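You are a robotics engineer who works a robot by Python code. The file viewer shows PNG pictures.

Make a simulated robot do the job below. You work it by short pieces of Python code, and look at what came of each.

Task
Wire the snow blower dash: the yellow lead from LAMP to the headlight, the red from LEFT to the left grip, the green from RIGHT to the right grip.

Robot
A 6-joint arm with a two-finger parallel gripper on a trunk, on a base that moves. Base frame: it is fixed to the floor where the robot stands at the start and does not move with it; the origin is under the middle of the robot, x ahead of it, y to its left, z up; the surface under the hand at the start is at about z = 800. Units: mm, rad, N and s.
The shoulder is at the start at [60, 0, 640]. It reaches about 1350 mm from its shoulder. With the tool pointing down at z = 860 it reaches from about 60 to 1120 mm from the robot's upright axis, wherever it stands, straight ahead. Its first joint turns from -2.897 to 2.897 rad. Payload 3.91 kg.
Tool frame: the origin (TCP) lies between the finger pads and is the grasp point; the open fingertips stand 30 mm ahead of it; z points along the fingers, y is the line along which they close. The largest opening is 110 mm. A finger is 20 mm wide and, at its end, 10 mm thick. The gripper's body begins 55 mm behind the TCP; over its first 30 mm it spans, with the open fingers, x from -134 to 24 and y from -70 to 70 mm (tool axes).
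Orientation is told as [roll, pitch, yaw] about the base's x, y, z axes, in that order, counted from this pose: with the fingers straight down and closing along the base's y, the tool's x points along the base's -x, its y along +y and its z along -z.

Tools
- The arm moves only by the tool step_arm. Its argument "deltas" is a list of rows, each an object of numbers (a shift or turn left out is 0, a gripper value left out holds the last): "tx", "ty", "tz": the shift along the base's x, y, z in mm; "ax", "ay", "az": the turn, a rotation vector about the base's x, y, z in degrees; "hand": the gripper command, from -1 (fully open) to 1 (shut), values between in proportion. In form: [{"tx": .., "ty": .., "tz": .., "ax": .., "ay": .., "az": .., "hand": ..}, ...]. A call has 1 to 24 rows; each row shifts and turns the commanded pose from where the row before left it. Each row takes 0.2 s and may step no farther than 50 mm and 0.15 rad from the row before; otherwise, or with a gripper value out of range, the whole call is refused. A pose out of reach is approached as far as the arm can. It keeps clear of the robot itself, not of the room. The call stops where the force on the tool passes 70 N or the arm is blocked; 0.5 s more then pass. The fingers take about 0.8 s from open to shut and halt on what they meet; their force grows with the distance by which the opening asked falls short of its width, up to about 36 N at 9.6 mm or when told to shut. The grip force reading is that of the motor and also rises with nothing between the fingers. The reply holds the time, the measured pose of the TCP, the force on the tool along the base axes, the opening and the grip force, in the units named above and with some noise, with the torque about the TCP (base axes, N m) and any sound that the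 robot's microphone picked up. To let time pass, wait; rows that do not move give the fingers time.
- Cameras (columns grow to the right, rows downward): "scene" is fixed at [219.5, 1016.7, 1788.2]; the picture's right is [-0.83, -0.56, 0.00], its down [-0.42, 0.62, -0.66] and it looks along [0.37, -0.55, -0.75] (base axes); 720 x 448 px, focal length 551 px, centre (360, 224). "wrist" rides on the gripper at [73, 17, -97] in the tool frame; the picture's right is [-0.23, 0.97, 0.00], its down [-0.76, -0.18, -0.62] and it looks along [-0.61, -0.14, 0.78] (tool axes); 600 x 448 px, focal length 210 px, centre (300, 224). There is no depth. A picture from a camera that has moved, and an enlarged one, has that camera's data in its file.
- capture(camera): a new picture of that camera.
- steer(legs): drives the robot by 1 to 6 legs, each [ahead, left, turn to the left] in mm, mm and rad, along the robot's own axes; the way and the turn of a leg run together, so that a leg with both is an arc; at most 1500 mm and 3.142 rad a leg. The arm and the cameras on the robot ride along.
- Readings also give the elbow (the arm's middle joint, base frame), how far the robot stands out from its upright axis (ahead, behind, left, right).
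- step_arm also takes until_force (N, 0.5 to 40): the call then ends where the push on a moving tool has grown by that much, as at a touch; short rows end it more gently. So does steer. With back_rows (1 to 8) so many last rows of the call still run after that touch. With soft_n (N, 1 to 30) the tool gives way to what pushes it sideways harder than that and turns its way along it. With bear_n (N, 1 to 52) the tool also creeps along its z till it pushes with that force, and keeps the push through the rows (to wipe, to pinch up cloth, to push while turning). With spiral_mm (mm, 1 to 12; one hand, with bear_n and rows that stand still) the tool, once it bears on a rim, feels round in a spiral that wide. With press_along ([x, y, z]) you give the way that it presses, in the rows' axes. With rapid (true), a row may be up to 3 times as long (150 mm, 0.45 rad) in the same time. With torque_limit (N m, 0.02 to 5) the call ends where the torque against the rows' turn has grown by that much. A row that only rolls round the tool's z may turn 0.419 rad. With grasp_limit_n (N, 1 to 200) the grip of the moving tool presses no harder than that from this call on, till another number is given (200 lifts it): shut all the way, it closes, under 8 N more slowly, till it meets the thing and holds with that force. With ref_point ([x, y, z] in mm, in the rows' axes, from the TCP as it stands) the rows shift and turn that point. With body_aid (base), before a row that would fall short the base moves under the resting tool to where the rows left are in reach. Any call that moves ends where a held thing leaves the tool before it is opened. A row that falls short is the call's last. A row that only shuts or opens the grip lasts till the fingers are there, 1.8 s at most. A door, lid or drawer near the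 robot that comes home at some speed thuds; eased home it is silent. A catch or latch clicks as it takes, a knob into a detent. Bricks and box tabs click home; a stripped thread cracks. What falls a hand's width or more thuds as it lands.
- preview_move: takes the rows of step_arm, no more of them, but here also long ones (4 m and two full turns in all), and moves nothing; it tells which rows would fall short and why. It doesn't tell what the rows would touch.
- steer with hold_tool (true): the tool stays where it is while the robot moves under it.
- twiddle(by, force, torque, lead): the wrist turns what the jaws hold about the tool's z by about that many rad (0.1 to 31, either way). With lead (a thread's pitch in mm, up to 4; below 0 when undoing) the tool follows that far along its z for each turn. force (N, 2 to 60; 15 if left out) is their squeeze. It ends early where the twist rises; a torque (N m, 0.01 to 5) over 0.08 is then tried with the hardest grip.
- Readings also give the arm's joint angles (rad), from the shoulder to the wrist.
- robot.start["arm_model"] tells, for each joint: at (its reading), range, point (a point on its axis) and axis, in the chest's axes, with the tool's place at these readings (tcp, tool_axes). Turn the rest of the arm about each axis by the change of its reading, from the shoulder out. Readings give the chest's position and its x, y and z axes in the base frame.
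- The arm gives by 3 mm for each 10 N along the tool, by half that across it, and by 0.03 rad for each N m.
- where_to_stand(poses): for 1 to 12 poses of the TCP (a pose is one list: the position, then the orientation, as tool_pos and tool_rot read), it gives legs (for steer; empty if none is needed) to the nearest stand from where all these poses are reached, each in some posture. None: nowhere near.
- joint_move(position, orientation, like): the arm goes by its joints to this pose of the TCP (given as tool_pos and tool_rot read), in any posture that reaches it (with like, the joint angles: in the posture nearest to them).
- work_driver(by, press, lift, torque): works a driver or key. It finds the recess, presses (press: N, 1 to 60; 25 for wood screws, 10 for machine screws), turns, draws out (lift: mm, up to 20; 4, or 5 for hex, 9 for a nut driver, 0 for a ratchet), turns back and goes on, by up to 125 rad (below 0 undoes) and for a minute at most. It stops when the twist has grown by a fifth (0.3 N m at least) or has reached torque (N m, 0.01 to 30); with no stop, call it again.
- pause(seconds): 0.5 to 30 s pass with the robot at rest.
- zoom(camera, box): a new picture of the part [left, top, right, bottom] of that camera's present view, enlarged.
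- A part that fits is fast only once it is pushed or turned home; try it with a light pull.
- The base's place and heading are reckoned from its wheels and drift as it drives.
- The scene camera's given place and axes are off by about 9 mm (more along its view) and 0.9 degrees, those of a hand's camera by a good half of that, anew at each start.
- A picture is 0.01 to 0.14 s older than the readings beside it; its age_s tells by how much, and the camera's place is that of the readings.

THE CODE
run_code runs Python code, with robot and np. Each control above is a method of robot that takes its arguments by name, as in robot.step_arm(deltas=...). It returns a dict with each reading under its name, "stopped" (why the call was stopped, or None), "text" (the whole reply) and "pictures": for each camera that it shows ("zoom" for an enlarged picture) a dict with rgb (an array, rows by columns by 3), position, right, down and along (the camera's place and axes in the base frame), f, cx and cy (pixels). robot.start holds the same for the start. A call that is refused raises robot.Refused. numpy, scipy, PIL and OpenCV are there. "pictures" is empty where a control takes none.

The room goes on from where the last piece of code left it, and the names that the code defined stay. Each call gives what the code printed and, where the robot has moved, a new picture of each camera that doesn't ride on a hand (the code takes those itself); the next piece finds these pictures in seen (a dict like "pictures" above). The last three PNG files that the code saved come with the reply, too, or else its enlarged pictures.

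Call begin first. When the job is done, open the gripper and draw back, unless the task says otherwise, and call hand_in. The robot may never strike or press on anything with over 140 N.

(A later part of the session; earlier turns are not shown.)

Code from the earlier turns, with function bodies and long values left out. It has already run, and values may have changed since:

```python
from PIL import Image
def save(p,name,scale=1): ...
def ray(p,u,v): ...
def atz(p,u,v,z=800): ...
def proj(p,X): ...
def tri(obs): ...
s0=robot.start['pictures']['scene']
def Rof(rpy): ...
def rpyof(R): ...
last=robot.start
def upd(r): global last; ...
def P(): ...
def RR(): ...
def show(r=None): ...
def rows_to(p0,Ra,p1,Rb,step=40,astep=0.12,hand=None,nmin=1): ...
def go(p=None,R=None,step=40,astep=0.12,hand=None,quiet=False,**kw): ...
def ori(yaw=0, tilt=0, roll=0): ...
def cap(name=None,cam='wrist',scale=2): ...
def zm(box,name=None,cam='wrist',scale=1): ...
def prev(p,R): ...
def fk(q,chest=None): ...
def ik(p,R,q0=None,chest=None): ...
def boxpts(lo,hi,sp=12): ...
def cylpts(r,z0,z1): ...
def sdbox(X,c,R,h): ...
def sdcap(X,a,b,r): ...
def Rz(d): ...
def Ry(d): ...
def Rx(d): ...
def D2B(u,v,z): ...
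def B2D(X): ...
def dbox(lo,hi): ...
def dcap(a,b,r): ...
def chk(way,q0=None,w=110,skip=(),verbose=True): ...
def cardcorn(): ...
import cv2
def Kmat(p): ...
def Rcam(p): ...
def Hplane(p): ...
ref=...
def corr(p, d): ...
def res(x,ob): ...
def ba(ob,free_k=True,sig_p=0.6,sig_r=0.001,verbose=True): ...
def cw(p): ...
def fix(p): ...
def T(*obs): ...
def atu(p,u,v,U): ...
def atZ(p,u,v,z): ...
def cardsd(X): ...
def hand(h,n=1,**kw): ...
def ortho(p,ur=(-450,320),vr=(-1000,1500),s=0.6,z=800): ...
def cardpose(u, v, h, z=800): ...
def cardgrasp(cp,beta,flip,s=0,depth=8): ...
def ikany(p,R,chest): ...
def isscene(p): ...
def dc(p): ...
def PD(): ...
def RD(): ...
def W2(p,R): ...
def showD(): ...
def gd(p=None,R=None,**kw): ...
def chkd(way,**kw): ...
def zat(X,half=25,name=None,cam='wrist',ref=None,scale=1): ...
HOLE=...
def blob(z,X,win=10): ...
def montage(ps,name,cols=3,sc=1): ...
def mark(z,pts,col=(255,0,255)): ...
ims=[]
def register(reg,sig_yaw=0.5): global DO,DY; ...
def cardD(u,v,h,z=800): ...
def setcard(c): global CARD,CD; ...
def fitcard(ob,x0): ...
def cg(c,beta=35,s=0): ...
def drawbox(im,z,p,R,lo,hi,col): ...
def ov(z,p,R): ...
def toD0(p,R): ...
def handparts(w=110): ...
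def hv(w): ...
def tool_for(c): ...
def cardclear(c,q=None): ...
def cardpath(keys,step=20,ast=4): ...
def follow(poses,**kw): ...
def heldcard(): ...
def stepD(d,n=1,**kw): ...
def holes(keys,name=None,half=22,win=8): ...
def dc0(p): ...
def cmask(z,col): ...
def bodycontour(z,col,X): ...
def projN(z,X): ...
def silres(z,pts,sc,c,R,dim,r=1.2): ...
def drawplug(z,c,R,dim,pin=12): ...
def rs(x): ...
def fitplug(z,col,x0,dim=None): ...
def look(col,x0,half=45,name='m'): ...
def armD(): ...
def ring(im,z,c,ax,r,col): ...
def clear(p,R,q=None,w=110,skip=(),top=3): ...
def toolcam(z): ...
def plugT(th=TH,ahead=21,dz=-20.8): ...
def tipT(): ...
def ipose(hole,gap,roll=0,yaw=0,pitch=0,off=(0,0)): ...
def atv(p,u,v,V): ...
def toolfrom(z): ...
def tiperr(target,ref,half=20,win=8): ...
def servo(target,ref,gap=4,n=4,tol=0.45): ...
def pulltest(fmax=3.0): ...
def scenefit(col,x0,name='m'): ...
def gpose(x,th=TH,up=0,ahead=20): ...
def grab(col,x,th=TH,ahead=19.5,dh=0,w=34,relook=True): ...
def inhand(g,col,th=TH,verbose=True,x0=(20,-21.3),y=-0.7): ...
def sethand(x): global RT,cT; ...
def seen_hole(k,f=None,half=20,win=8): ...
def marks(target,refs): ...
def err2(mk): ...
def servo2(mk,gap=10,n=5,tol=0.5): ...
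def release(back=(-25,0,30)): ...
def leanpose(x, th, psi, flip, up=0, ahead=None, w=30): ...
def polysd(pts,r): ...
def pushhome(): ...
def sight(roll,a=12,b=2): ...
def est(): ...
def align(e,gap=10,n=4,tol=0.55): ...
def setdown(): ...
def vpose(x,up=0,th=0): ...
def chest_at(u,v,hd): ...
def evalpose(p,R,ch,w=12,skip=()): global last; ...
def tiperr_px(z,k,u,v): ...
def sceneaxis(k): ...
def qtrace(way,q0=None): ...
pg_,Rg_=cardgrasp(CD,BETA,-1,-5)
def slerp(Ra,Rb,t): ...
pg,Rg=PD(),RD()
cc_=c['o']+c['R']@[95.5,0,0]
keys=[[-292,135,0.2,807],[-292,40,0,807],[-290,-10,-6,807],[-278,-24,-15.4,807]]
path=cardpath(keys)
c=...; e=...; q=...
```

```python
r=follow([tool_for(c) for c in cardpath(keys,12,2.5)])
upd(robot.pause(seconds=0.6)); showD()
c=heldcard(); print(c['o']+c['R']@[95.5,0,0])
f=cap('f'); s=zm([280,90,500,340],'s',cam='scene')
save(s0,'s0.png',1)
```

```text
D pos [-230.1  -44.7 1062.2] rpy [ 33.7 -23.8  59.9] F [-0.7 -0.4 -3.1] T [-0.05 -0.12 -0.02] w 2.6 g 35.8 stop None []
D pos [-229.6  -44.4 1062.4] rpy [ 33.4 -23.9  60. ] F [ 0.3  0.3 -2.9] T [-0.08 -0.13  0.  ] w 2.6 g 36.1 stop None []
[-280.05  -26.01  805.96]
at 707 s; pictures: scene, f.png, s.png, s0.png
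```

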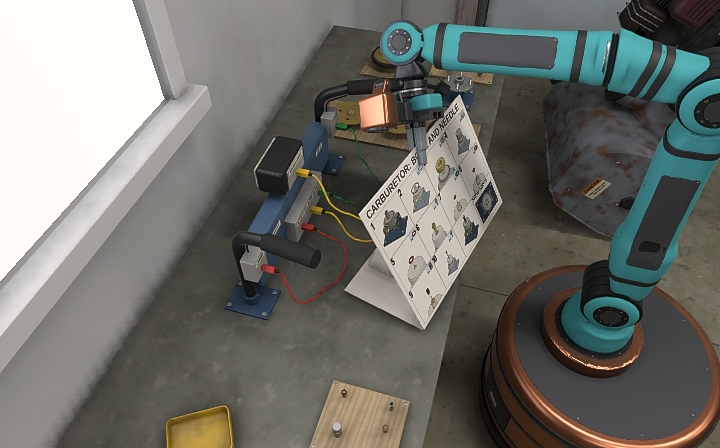

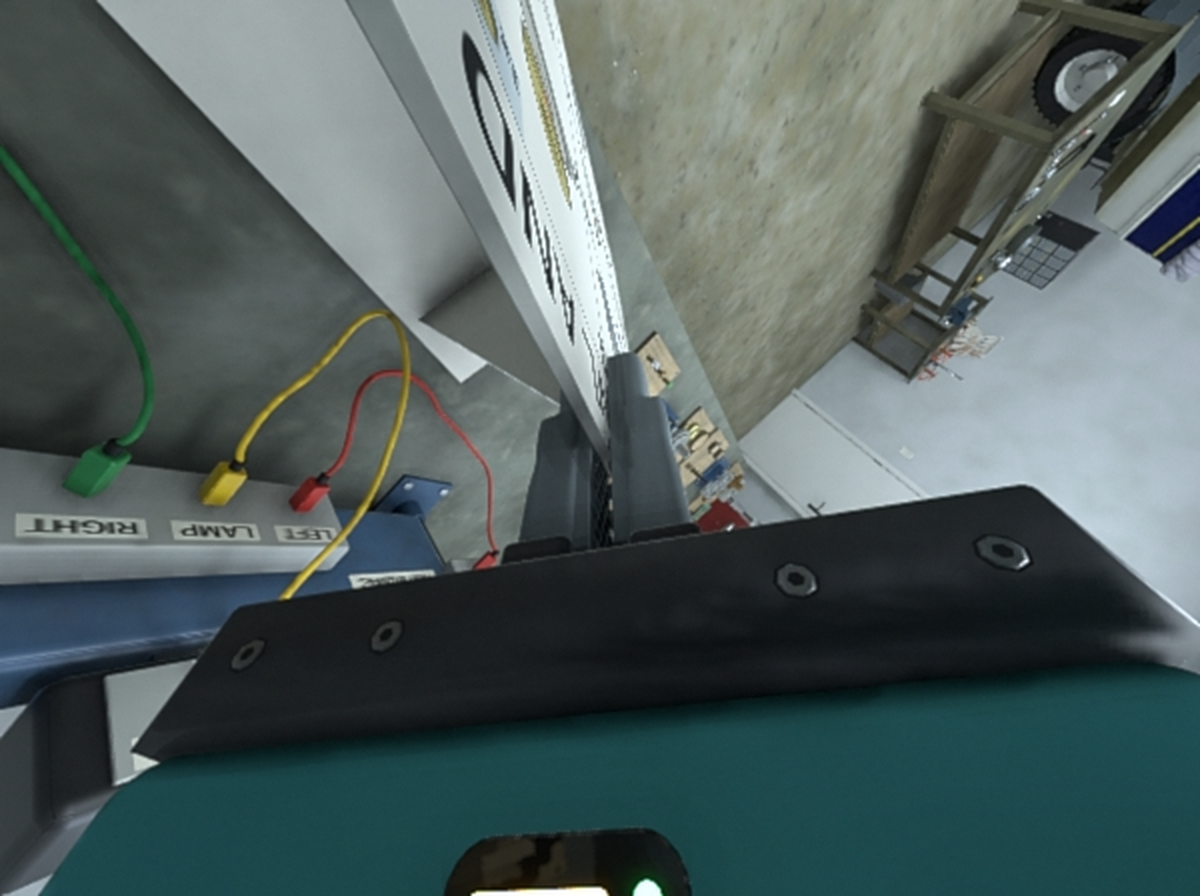

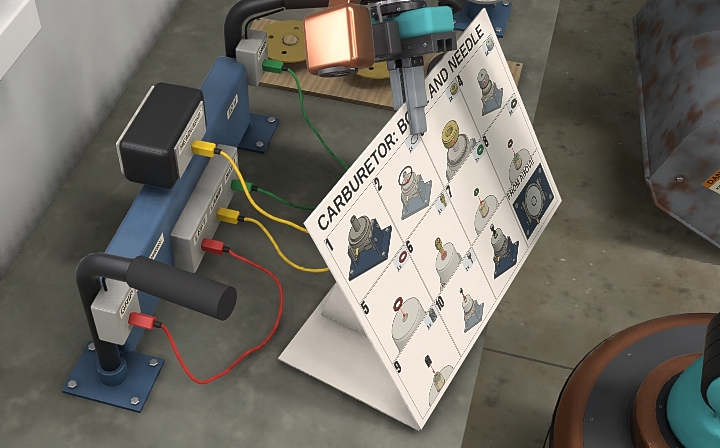

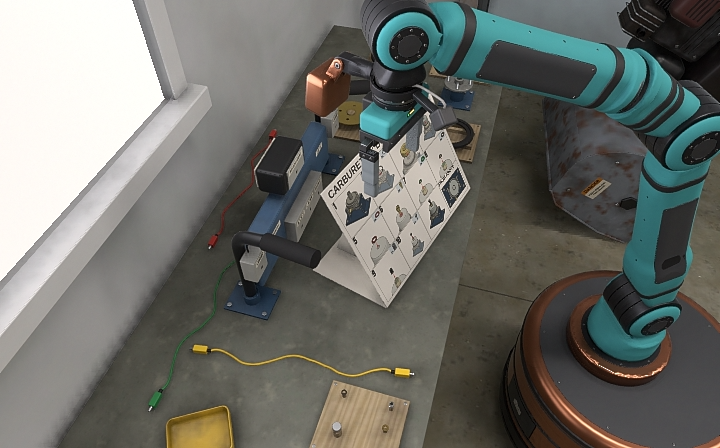

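```python
r=stepD([0,0,-9],9,until_force=1.5); upd(robot.pause(seconds=0.6)); showD(); ztouch=PD()[2]
stepD([0,0,1.5],1); upd(robot.pause(seconds=0.6)); showD()
c=heldcard(); now=c['o']+c['R']@[95.5,0,0]; tgt=np.array([-209,-45]); d=np.r_[(tgt-now[:2])/2,0]
r=stepD(d,10,until_force=4); upd(robot.pause(seconds=0.6)); showD()
c=heldcard(); print(c['o']+c['R']@[95.5,0,0])
f=cap('f'); s=zm([280,90,500,340],'s',cam='scene')
```

```text
D pos [-228.3  -43.5 1057. ] rpy [ 33.4 -23.9  60. ] F [ 0.1 -0.4 -2.3] T [-0.01 -0.16  0.04] w 2.6 g 35.5 stop stopped in row 9: the force on the tool changed by as much as was asked; the commanded pose now lies on the row's line, as far along as the tool got []
D pos [-228.4  -43.4 1057.1] rpy [ 33.4 -23.9  60. ] F [ 0.2 -0.3 -3.1] T [-0.03 -0.15 -0.02] w 2.6 g 35.7 stop None []
D pos [-229.3  -44.9 1057.7] rpy [ 33.4 -23.8  60. ] F [-0.   0.2 -2.5] T [-0.08 -0.11 -0.02] w 2.6 g 35.7 stop None []
D pos [-229.3  -44.9 1057.7] rpy [ 33.4 -23.8  60. ] F [ 0.1 -0.1 -3. ] T [-0.06 -0.16  0.  ] w 2.6 g 36.0 stop None []
D pos [-193.7  -52.  1058. ] rpy [ 33.4 -23.8  60. ] F [ 0.4 -0.4 -2.7] T [-0.09 -0.13 -0.02] w 2.6 g 36.0 stop None []
D pos [-193.7  -51.9 1057.9] rpy [ 33.4 -23.8  60. ] F [ 0.1 -0.  -2.2] T [-0.09 -0.12  0.  ] w 2.6 g 35.8 stop None []
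[-244.31  -33.73  801.47]
at 714 s; pictures: scene, f.png, s.png
```

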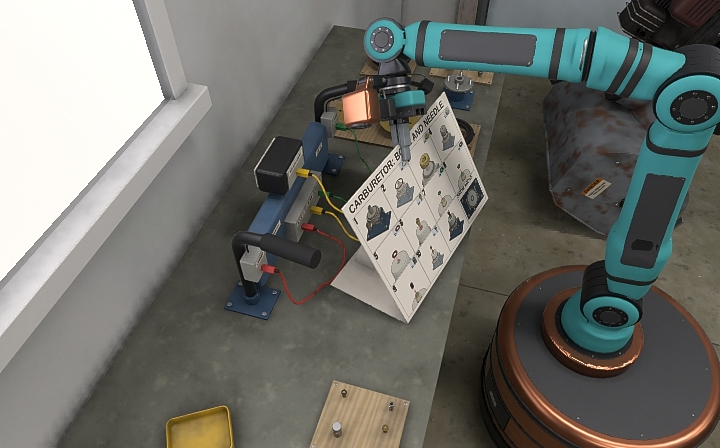

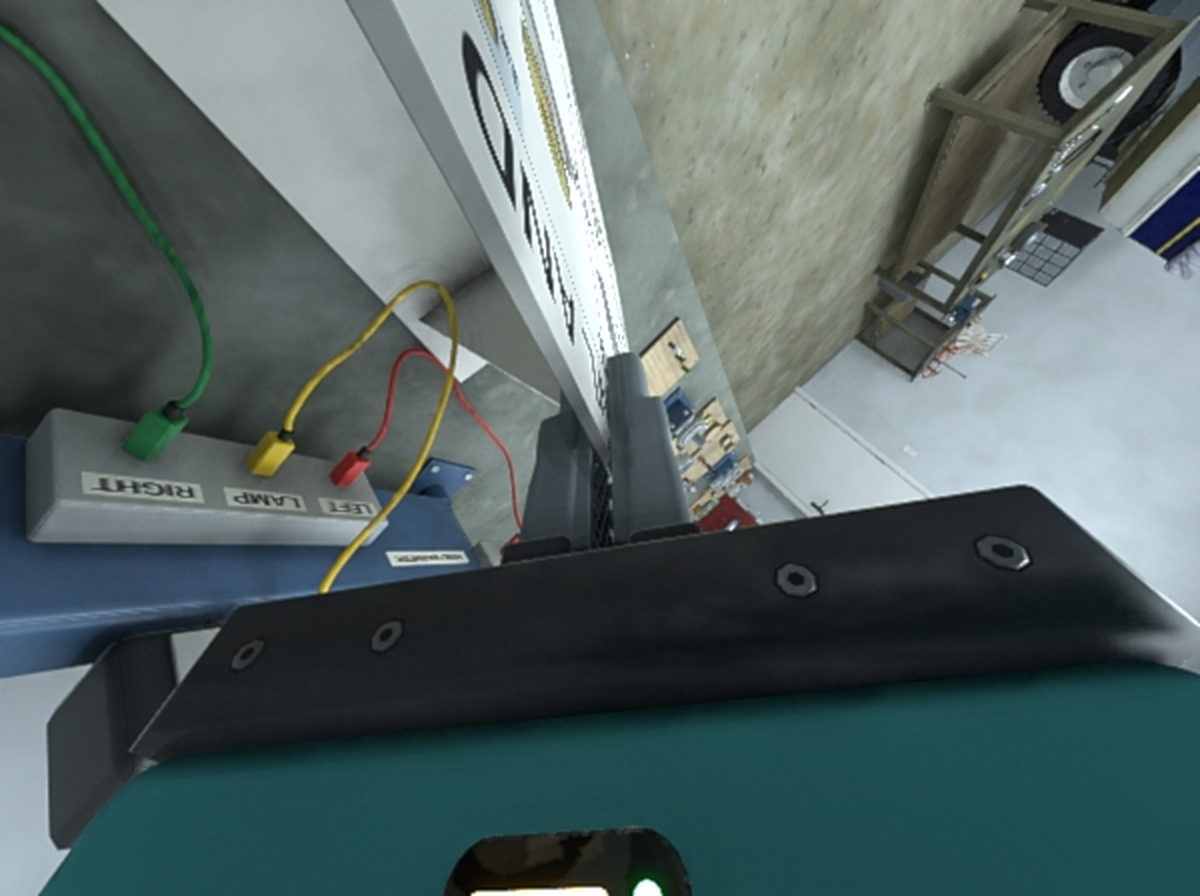

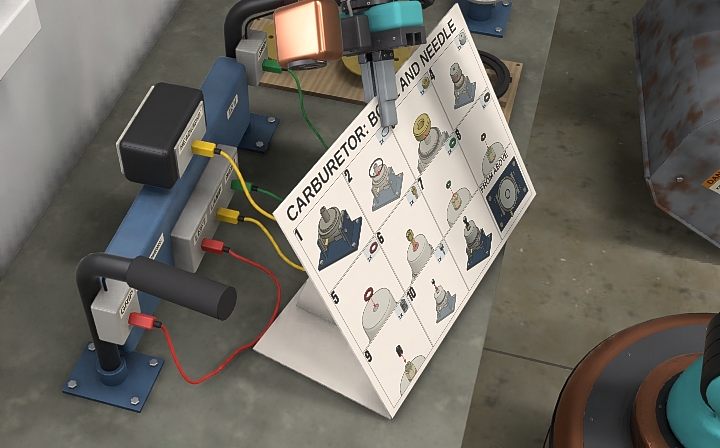

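```python
c=heldcard(); now=c['o']+c['R']@[95.5,0,0]; tgt=np.array([-208,-50]); d=np.r_[(tgt-now[:2]),0]
r=stepD(d,12,until_force=4); upd(robot.pause(seconds=0.6)); showD()
c=heldcard(); print(c['o']+c['R']@[95.5,0,0])
f=cap('f'); s=zm([220,90,500,340],'s',cam='scene')
```

```text
D pos [-157.1  -69.  1057.6] rpy [ 33.6 -23.7  59.9] F [-0.1 -0.1 -2.7] T [-0.07 -0.13  0.  ] w 2.6 g 36.0 stop None []
D pos [-156.9  -68.8 1057.6] rpy [ 33.5 -23.9  60. ] F [ 0.3 -0.4 -2.9] T [-0.04 -0.12 -0.01] w 2.6 g 35.9 stop None []
[-207.51  -50.12  801.2 ]
at 717 s; pictures: scene, f.png, s.png
```

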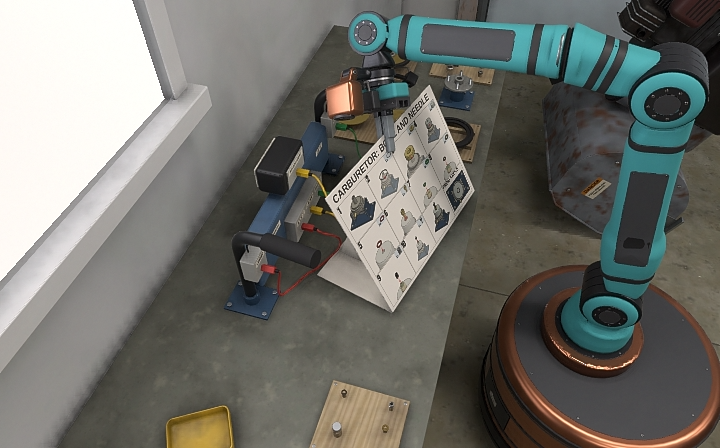

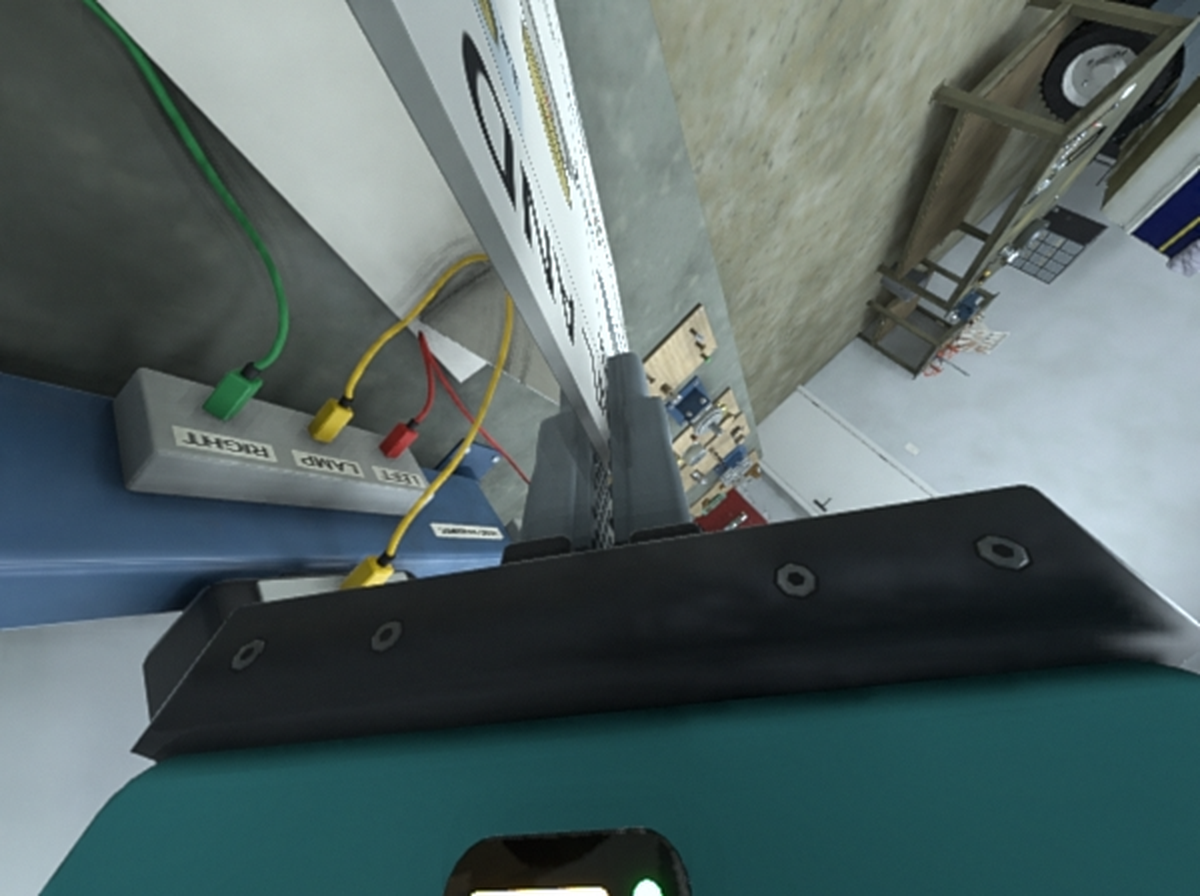

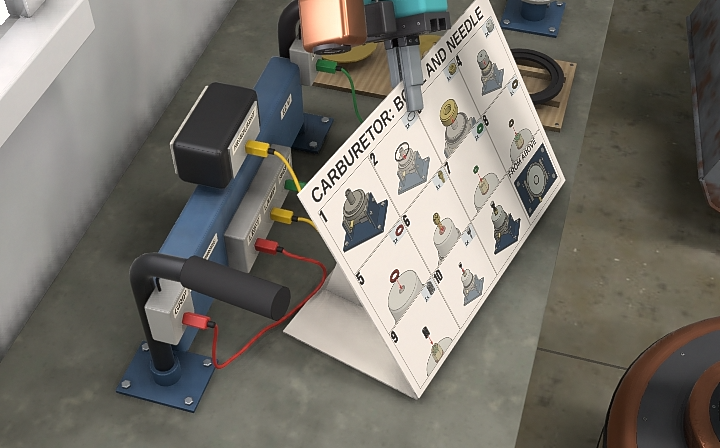

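```python
stepD([-3,0.5,0],2)
r=stepD([0,0,-6],6,until_force=3); upd(robot.pause(seconds=0.8)); showD()
for i in range(3):
    if last['contact_force'][2]<-1.0:
        stepD([0,0,-0.7],1); upd(robot.pause(seconds=0.8)); showD()
c=heldcard(); cen=c['o']+c['R']@[95.5,0,0]; hh=np.degrees(np.arctan2(c['R'][1,0],c['R'][0,0])); print(cen,hh)
setcard(cardD(cen[0],cen[1],hh))
zt=RD()[:,2]; p,R=PD(),RD()
wo=[(p-zt*25,Ry(-4)@R),(p-zt*65+[0,0,5],Ry(-12)@R),(p-zt*65+[-60,0,70],Ry(-28)@R)]
chkd(wo,w=50,skip=())
```

```text
D pos [-159.8  -69.3 1057.9] rpy [ 33.5 -23.9  60. ] F [-0.1  1.  -2.6] T [-0.06 -0.14  0.01] w 2.6 g 36.0 stop None []
D pos [-159.3  -67.7 1056.8] rpy [ 33.4 -23.9  59.8] F [-0.4  0.2 -1.8] T [ 0.21 -0.25  0.  ] w 2.6 g 36.0 stop stopped in row 5: the force on the tool changed by as much as was asked; the commanded pose now lies on the row's line, as far along as the tool got []
D pos [-159.3  -67.6 1056.8] rpy [ 33.4 -23.9  59.8] F [-0.6  0.1 -2.1] T [-0.32 -0.16  0.03] w 2.6 g 35.7 stop None []
D pos [-159.4  -67.6 1056.7] rpy [ 33.4 -23.9  59.9] F [ 1.1 -0.4 -0.2] T [-0.69 -0.21  0.12] w 2.6 g 35.5 stop None []
D pos [-159.6  -67.8 1056.7] rpy [ 33.4 -23.9  59.8] F [-0.1 -0.3  1.6] T [-0.16 -0.21  0.09] w 2.6 g 35.7 stop None []
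[-210.07  -49.2   800.26] -15.167071456076838
   [ 668.  237. 1076.] q [-0.2   0.07  0.    1.56  0.59  1.83 -1.24] margin 0.17 err 0 clear [(20, 'fing', 'card'), (48, 'cam', 'card'), (51, 'body', 'card')]
   [ 687.  219. 1111.] q [-0.17  0.07  0.    1.5   0.59  1.79 -1.31] margin 0.2 err 0 clear [(19, 'fing', 'card'), (65, 'cam', 'card'), (69, 'body', 'card')]
   [ 629.  202. 1176.] q [-0.14 -0.1   0.    1.55  0.62  1.67 -1.42] margin 0.24 err 0 clear [(38, 'fing', 'card'), (92, 'cam', 'card'), (98, 'body', 'card')]
at 721 s; pictures: scene
```

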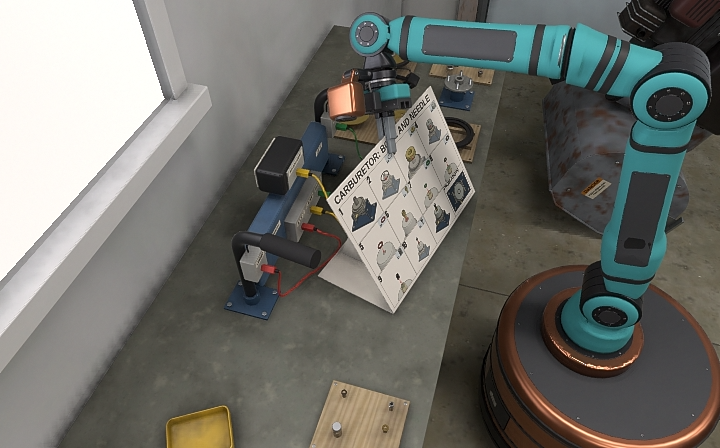

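```python
upd(robot.step_arm(deltas=[dict(hand=hv(w)) for w in (2,5,9,16,28,40,50,50)])); showD()
for p,R in wo: 
    rr=gd(p,R,step=10,astep=0.06)
upd(robot.pause(seconds=1.0))
f=cap('f'); sN=cap(cam='scene')
a=np.asarray(s0['rgb']).astype(float); b=np.asarray(sN['rgb']).astype(float)
Image.fromarray(((a+b)/2).astype(np.uint8)).resize((1440,896),Image.LANCZOS).save('m.png')
```

```text
D pos [-159.5  -67.1 1056.3] rpy [ 33.5 -23.7  60. ] F [ 0.5  0.2 -1. ] T [ 0.01  0.02 -0.01] w 49.4 g 0.0 stop None []
D pos [-152.9  -84.  1075. ] rpy [ 29.7 -26.   61.1] F [ 0.1 -0.1 -0.6] T [-0.01 -0.01  0.  ] w 49.4 g 0.1 stop None []
D pos [-140.5 -103.4 1111.8] rpy [ 21.3 -29.5  65. ] F [ 0.2 -0.4 -0.5] T [ 0.04  0.02 -0.01] w 49.4 g 0.0 stop None []
D pos [-198.2 -105.1 1176.1] rpy [  3.6 -34.7  75.1] F [-0.4  0.  -0.4] T [-0.01  0.01  0.01] w 49.4 g 0.0 stop None []
at 730 s; pictures: scene, f.png, m.png
```

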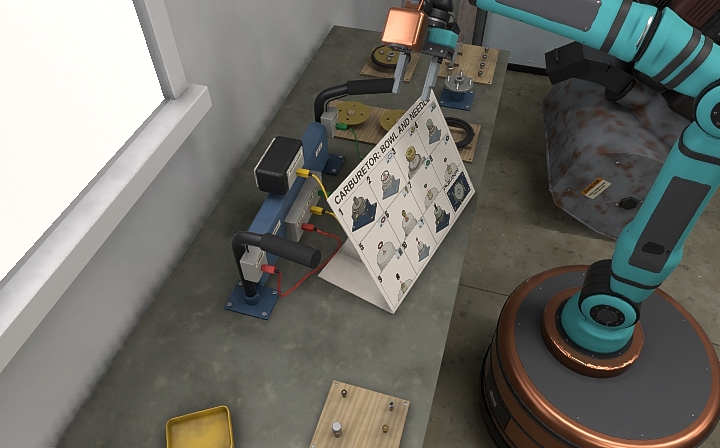

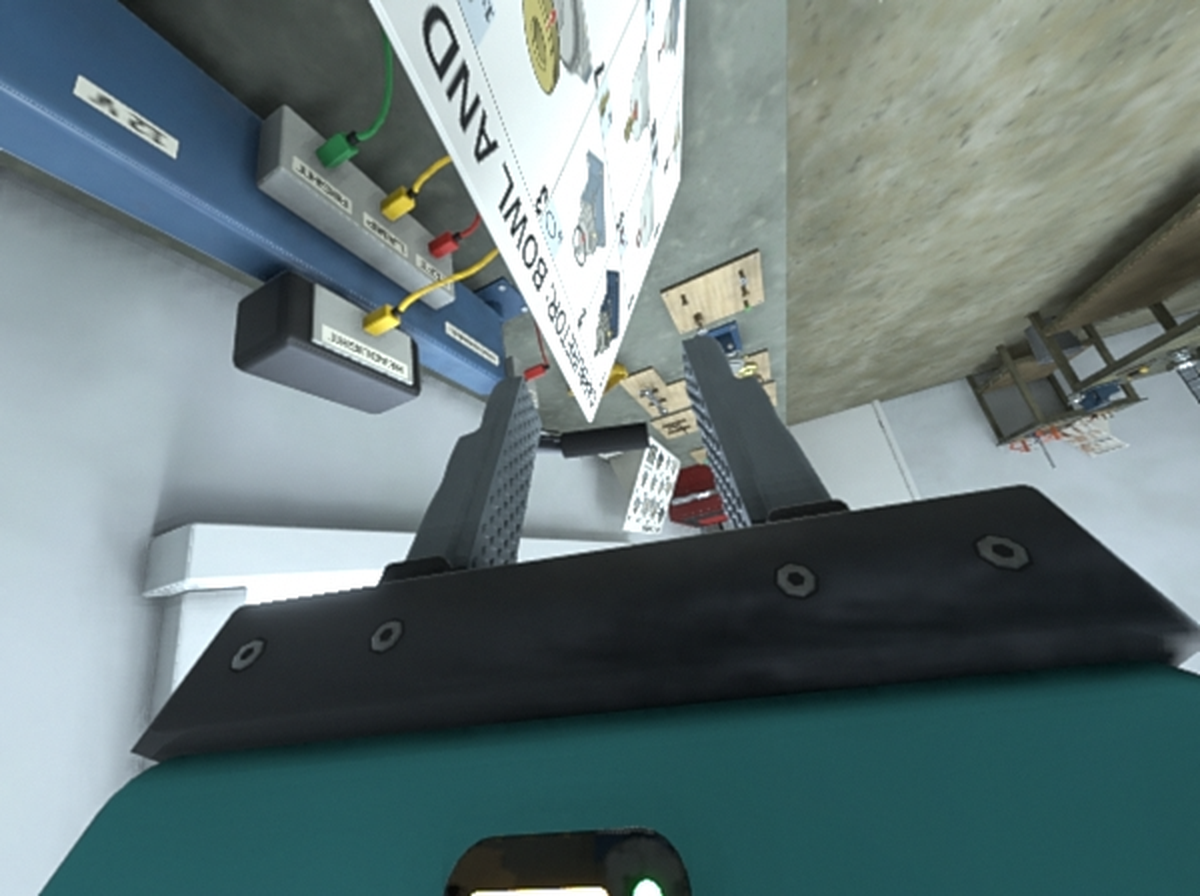

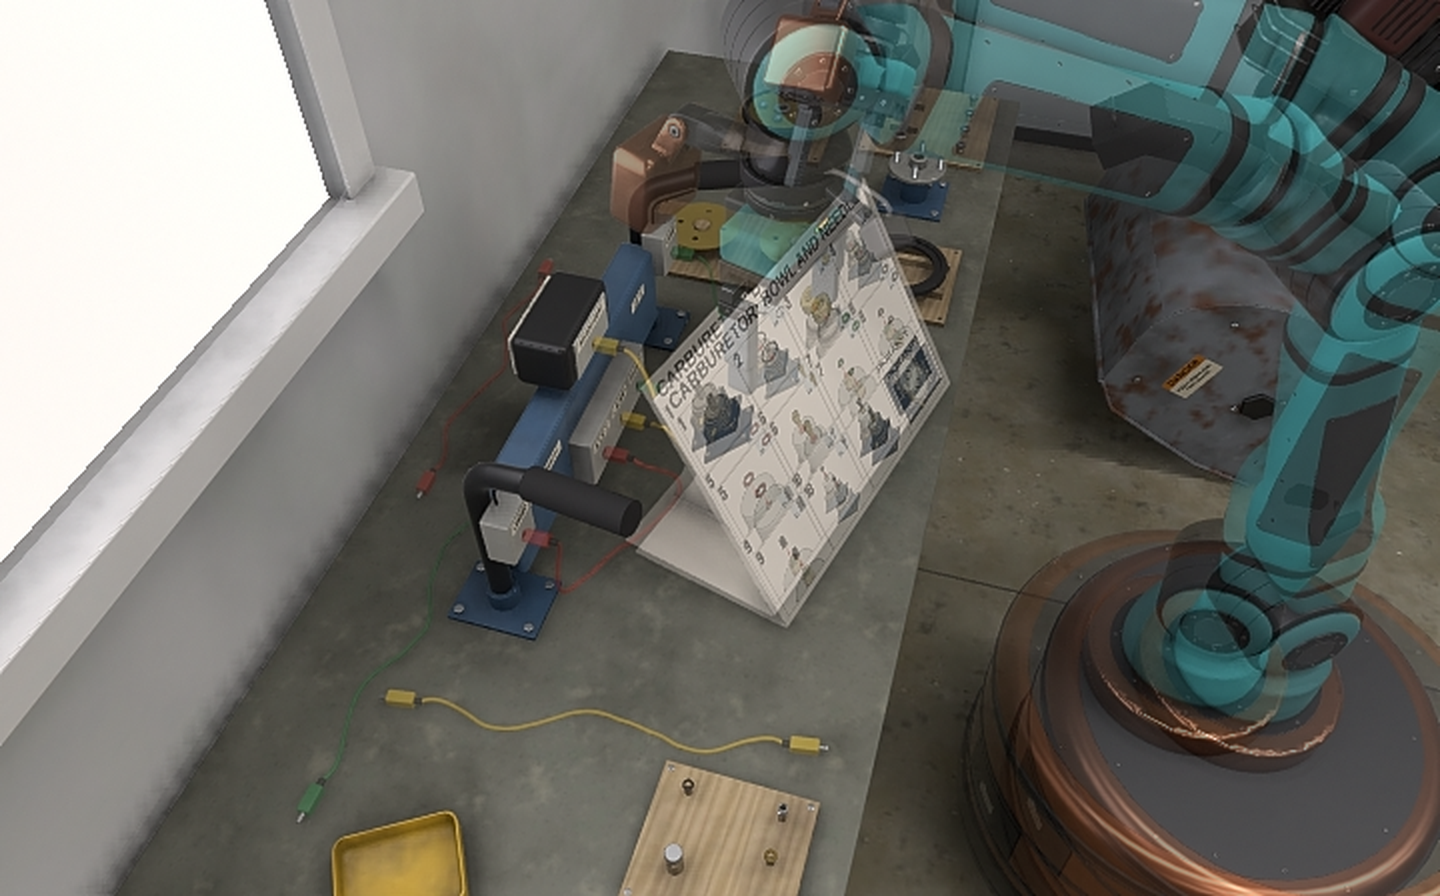

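```python
ref=dc(s0)
for nm,(a_,b_) in {'BL':((386.5,307),(393,313)),'BR':((470.5,186),(475,191)),'KL':((312.5,271.5),(318,275.5))}.items():
    print(nm,(atz(ref,*b_,803)-atz(ref,*a_,803)).round(0))
ims=[]
for k in ['HEAD','LAMP','LEFT','RIGHT','GL','GR']:
    z=zat(np.array(HOLE[k])-[10,0,0],20,cam='scene',ref=ref); ims.append(cv2.resize(np.asarray(z['rgb']),(480,299),interpolation=cv2.INTER_AREA))
Image.fromarray(np.vstack([np.hstack(ims[:3]),np.hstack(ims[3:])])).save('s.png')
z=zm([135,45,265,185],'z',scale=2)
```

```text
Traceback (most recent call last):
  File "code150", line 1, in <module>
    ref=dc(s0)
  File "code25", line 7, in dc
    q=dict(fix(p)); R=Rz(y); q['position']=(q['position']-o)@R
           ~~~^^^
  File "code15", line 6, in fix
    def fix(p): return cs(p) if abs(p['position'][2]-1788.2)<0.2 and abs(p['position'][1]-1016.7)<0.2 else cw(p)
                       ~~^^^
TypeError: 'list' object is not callable
at 730 s; pictures: none, as the robot has not moved
```

```python
for nm,(a_,b_) in {'BL':((386.5,307),(393,313)),'BR':((470.5,186),(475,191)),'KL':((312.5,271.5),(318,275.5))}.items():
    d=atz(s0,*b_,803)-atz(s0,*a_,803); print(nm,d.round(0),round(np.linalg.norm(d)))
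ims=[]
for k,(u,v) in {'HEAD':(302,173),'LAMP':(316,210),'LEFT':(308,227),'RIGHT':(320,194),'GL':(267,268),'GR':(340,125)}.items():
    z=zm([u-20,v-12.5,u+20,v+12.5],cam='scene'); ims.append(cv2.resize(np.asarray(z['rgb']),(480,299),interpolation=cv2.INTER_AREA))
Image.fromarray(np.vstack([np.hstack(ims[:3]),np.hstack(ims[3:])])).save('s.png')
z=zm([135,45,265,185],'z',scale=2)
```

```text
BL [-19.   5.   0.] 20
BR [-17.  10.   0.] 20
KL [-17.   2.   0.] 17
at 730 s; pictures: s.png, z.png
```

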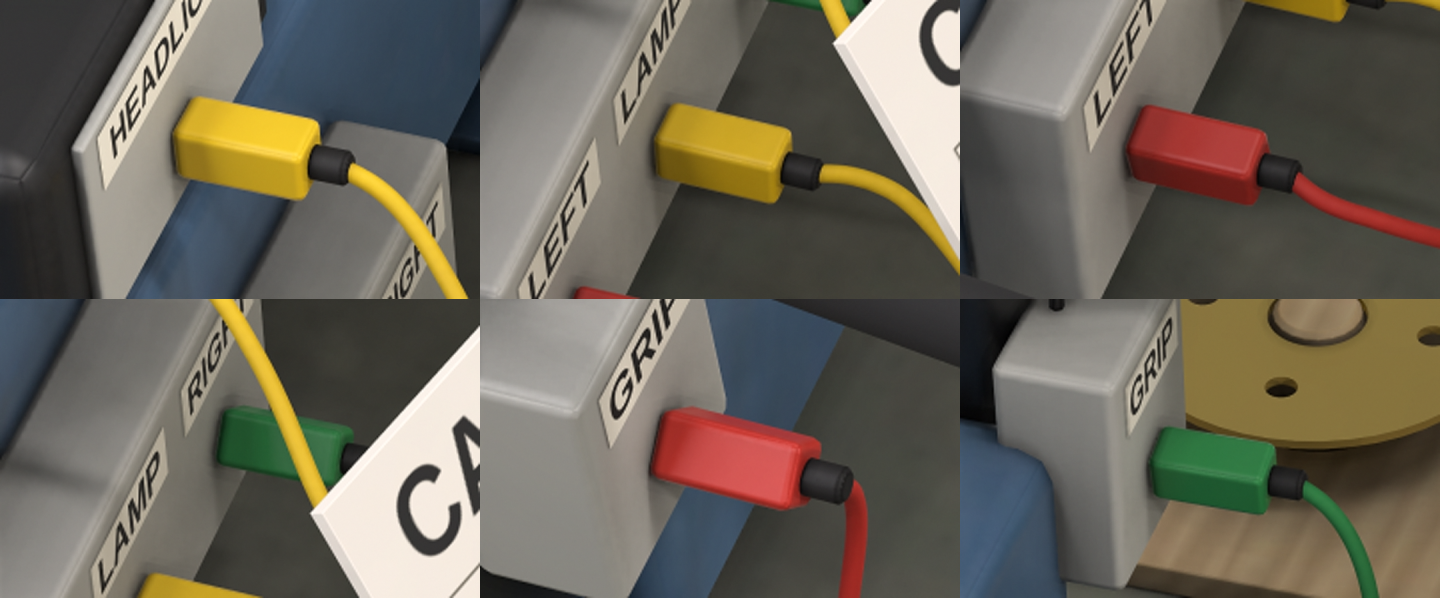

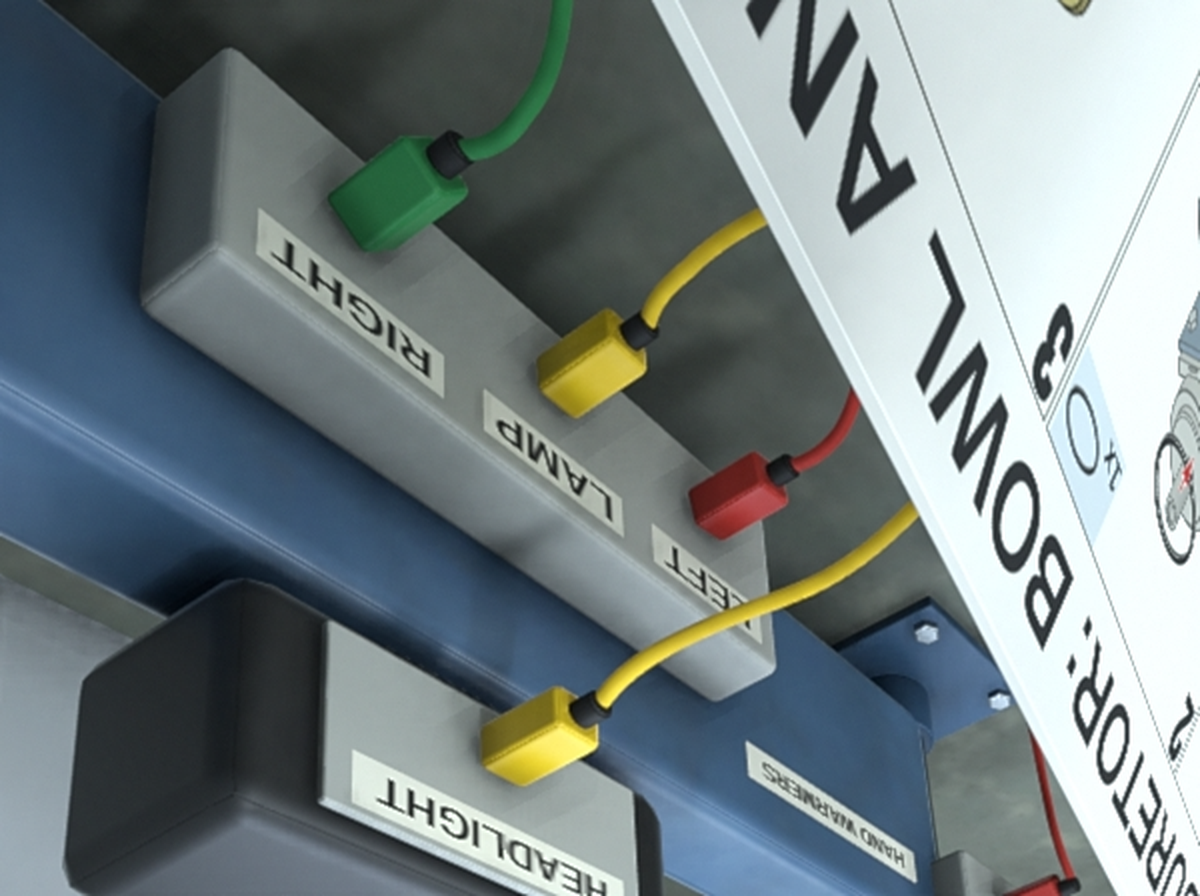

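```python
p,R=PD(),RD()
way=[(p+[-120,0,25],Ry(-12)@R)]
r=chkd(way,w=110)
if r[1]>0.08 and r[3]>25:
    gd(*way[0],step=15,astep=0.06)
    upd(robot.step_arm(deltas=[dict(hand=-1)]*4))
upd(robot.pause(seconds=4)); showD()
ims=[]
for k,(u,v) in {'HEAD':(302,173),'LAMP':(316,210),'LEFT':(308,227),'RIGHT':(320,194),'GL':(267,268),'GR':(340,125)}.items():
    z=zm([u-20,v-12.5,u+20,v+12.5],cam='scene'); ims.append(cv2.resize(np.asarray(z['rgb']),(480,299),interpolation=cv2.INTER_AREA))
Image.fromarray(np.vstack([np.hstack(ims[:3]),np.hstack(ims[3:])])).save('s.png')
```

```text
[ 516.  166. 1201.] q [-0.07 -0.34  0.    1.72  0.65  1.6  -1.56] margin 0.35 err 0 clear [(85, 'fing', 'card'), (147, 'body', 'card'), (147, 'cam', 'card')]
D pos [-320.  -105.1 1201.7] rpy [-11.  -37.4  83.5] F [-0.3 -0.6 -0.2] T [-0.02  0.02 -0.02] w 49.4 g 0.1 stop None []
D pos [-320.  -105.1 1201.7] rpy [-10.8 -37.2  83.3] F [0.6 0.6 0.9] T [-0.02 -0.04  0.02] w 109.6 g 0.0 stop None []
at 738 s; pictures: scene, s.png
```

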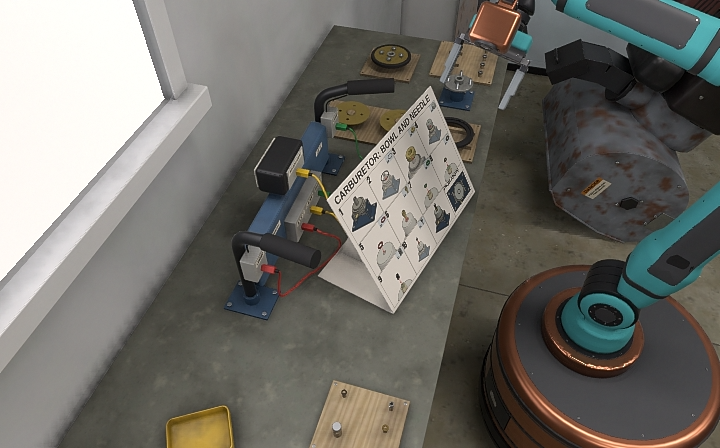

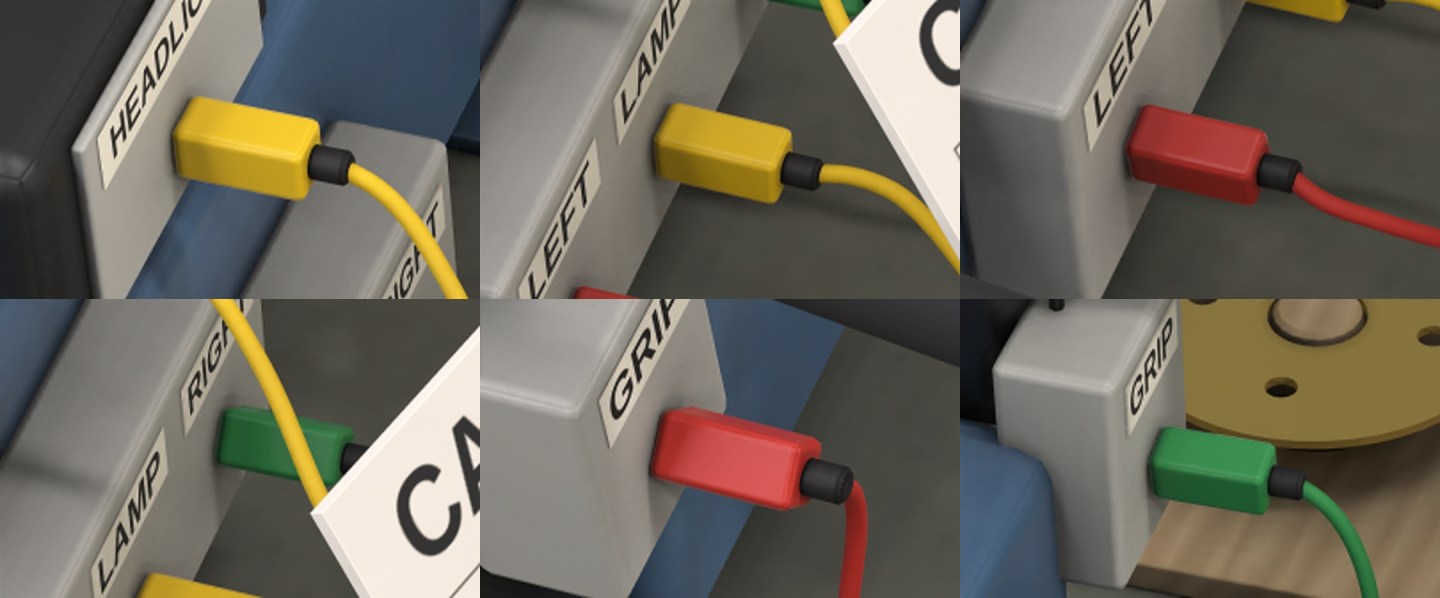

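Request:
hand_in()

```text
Handed in.
```

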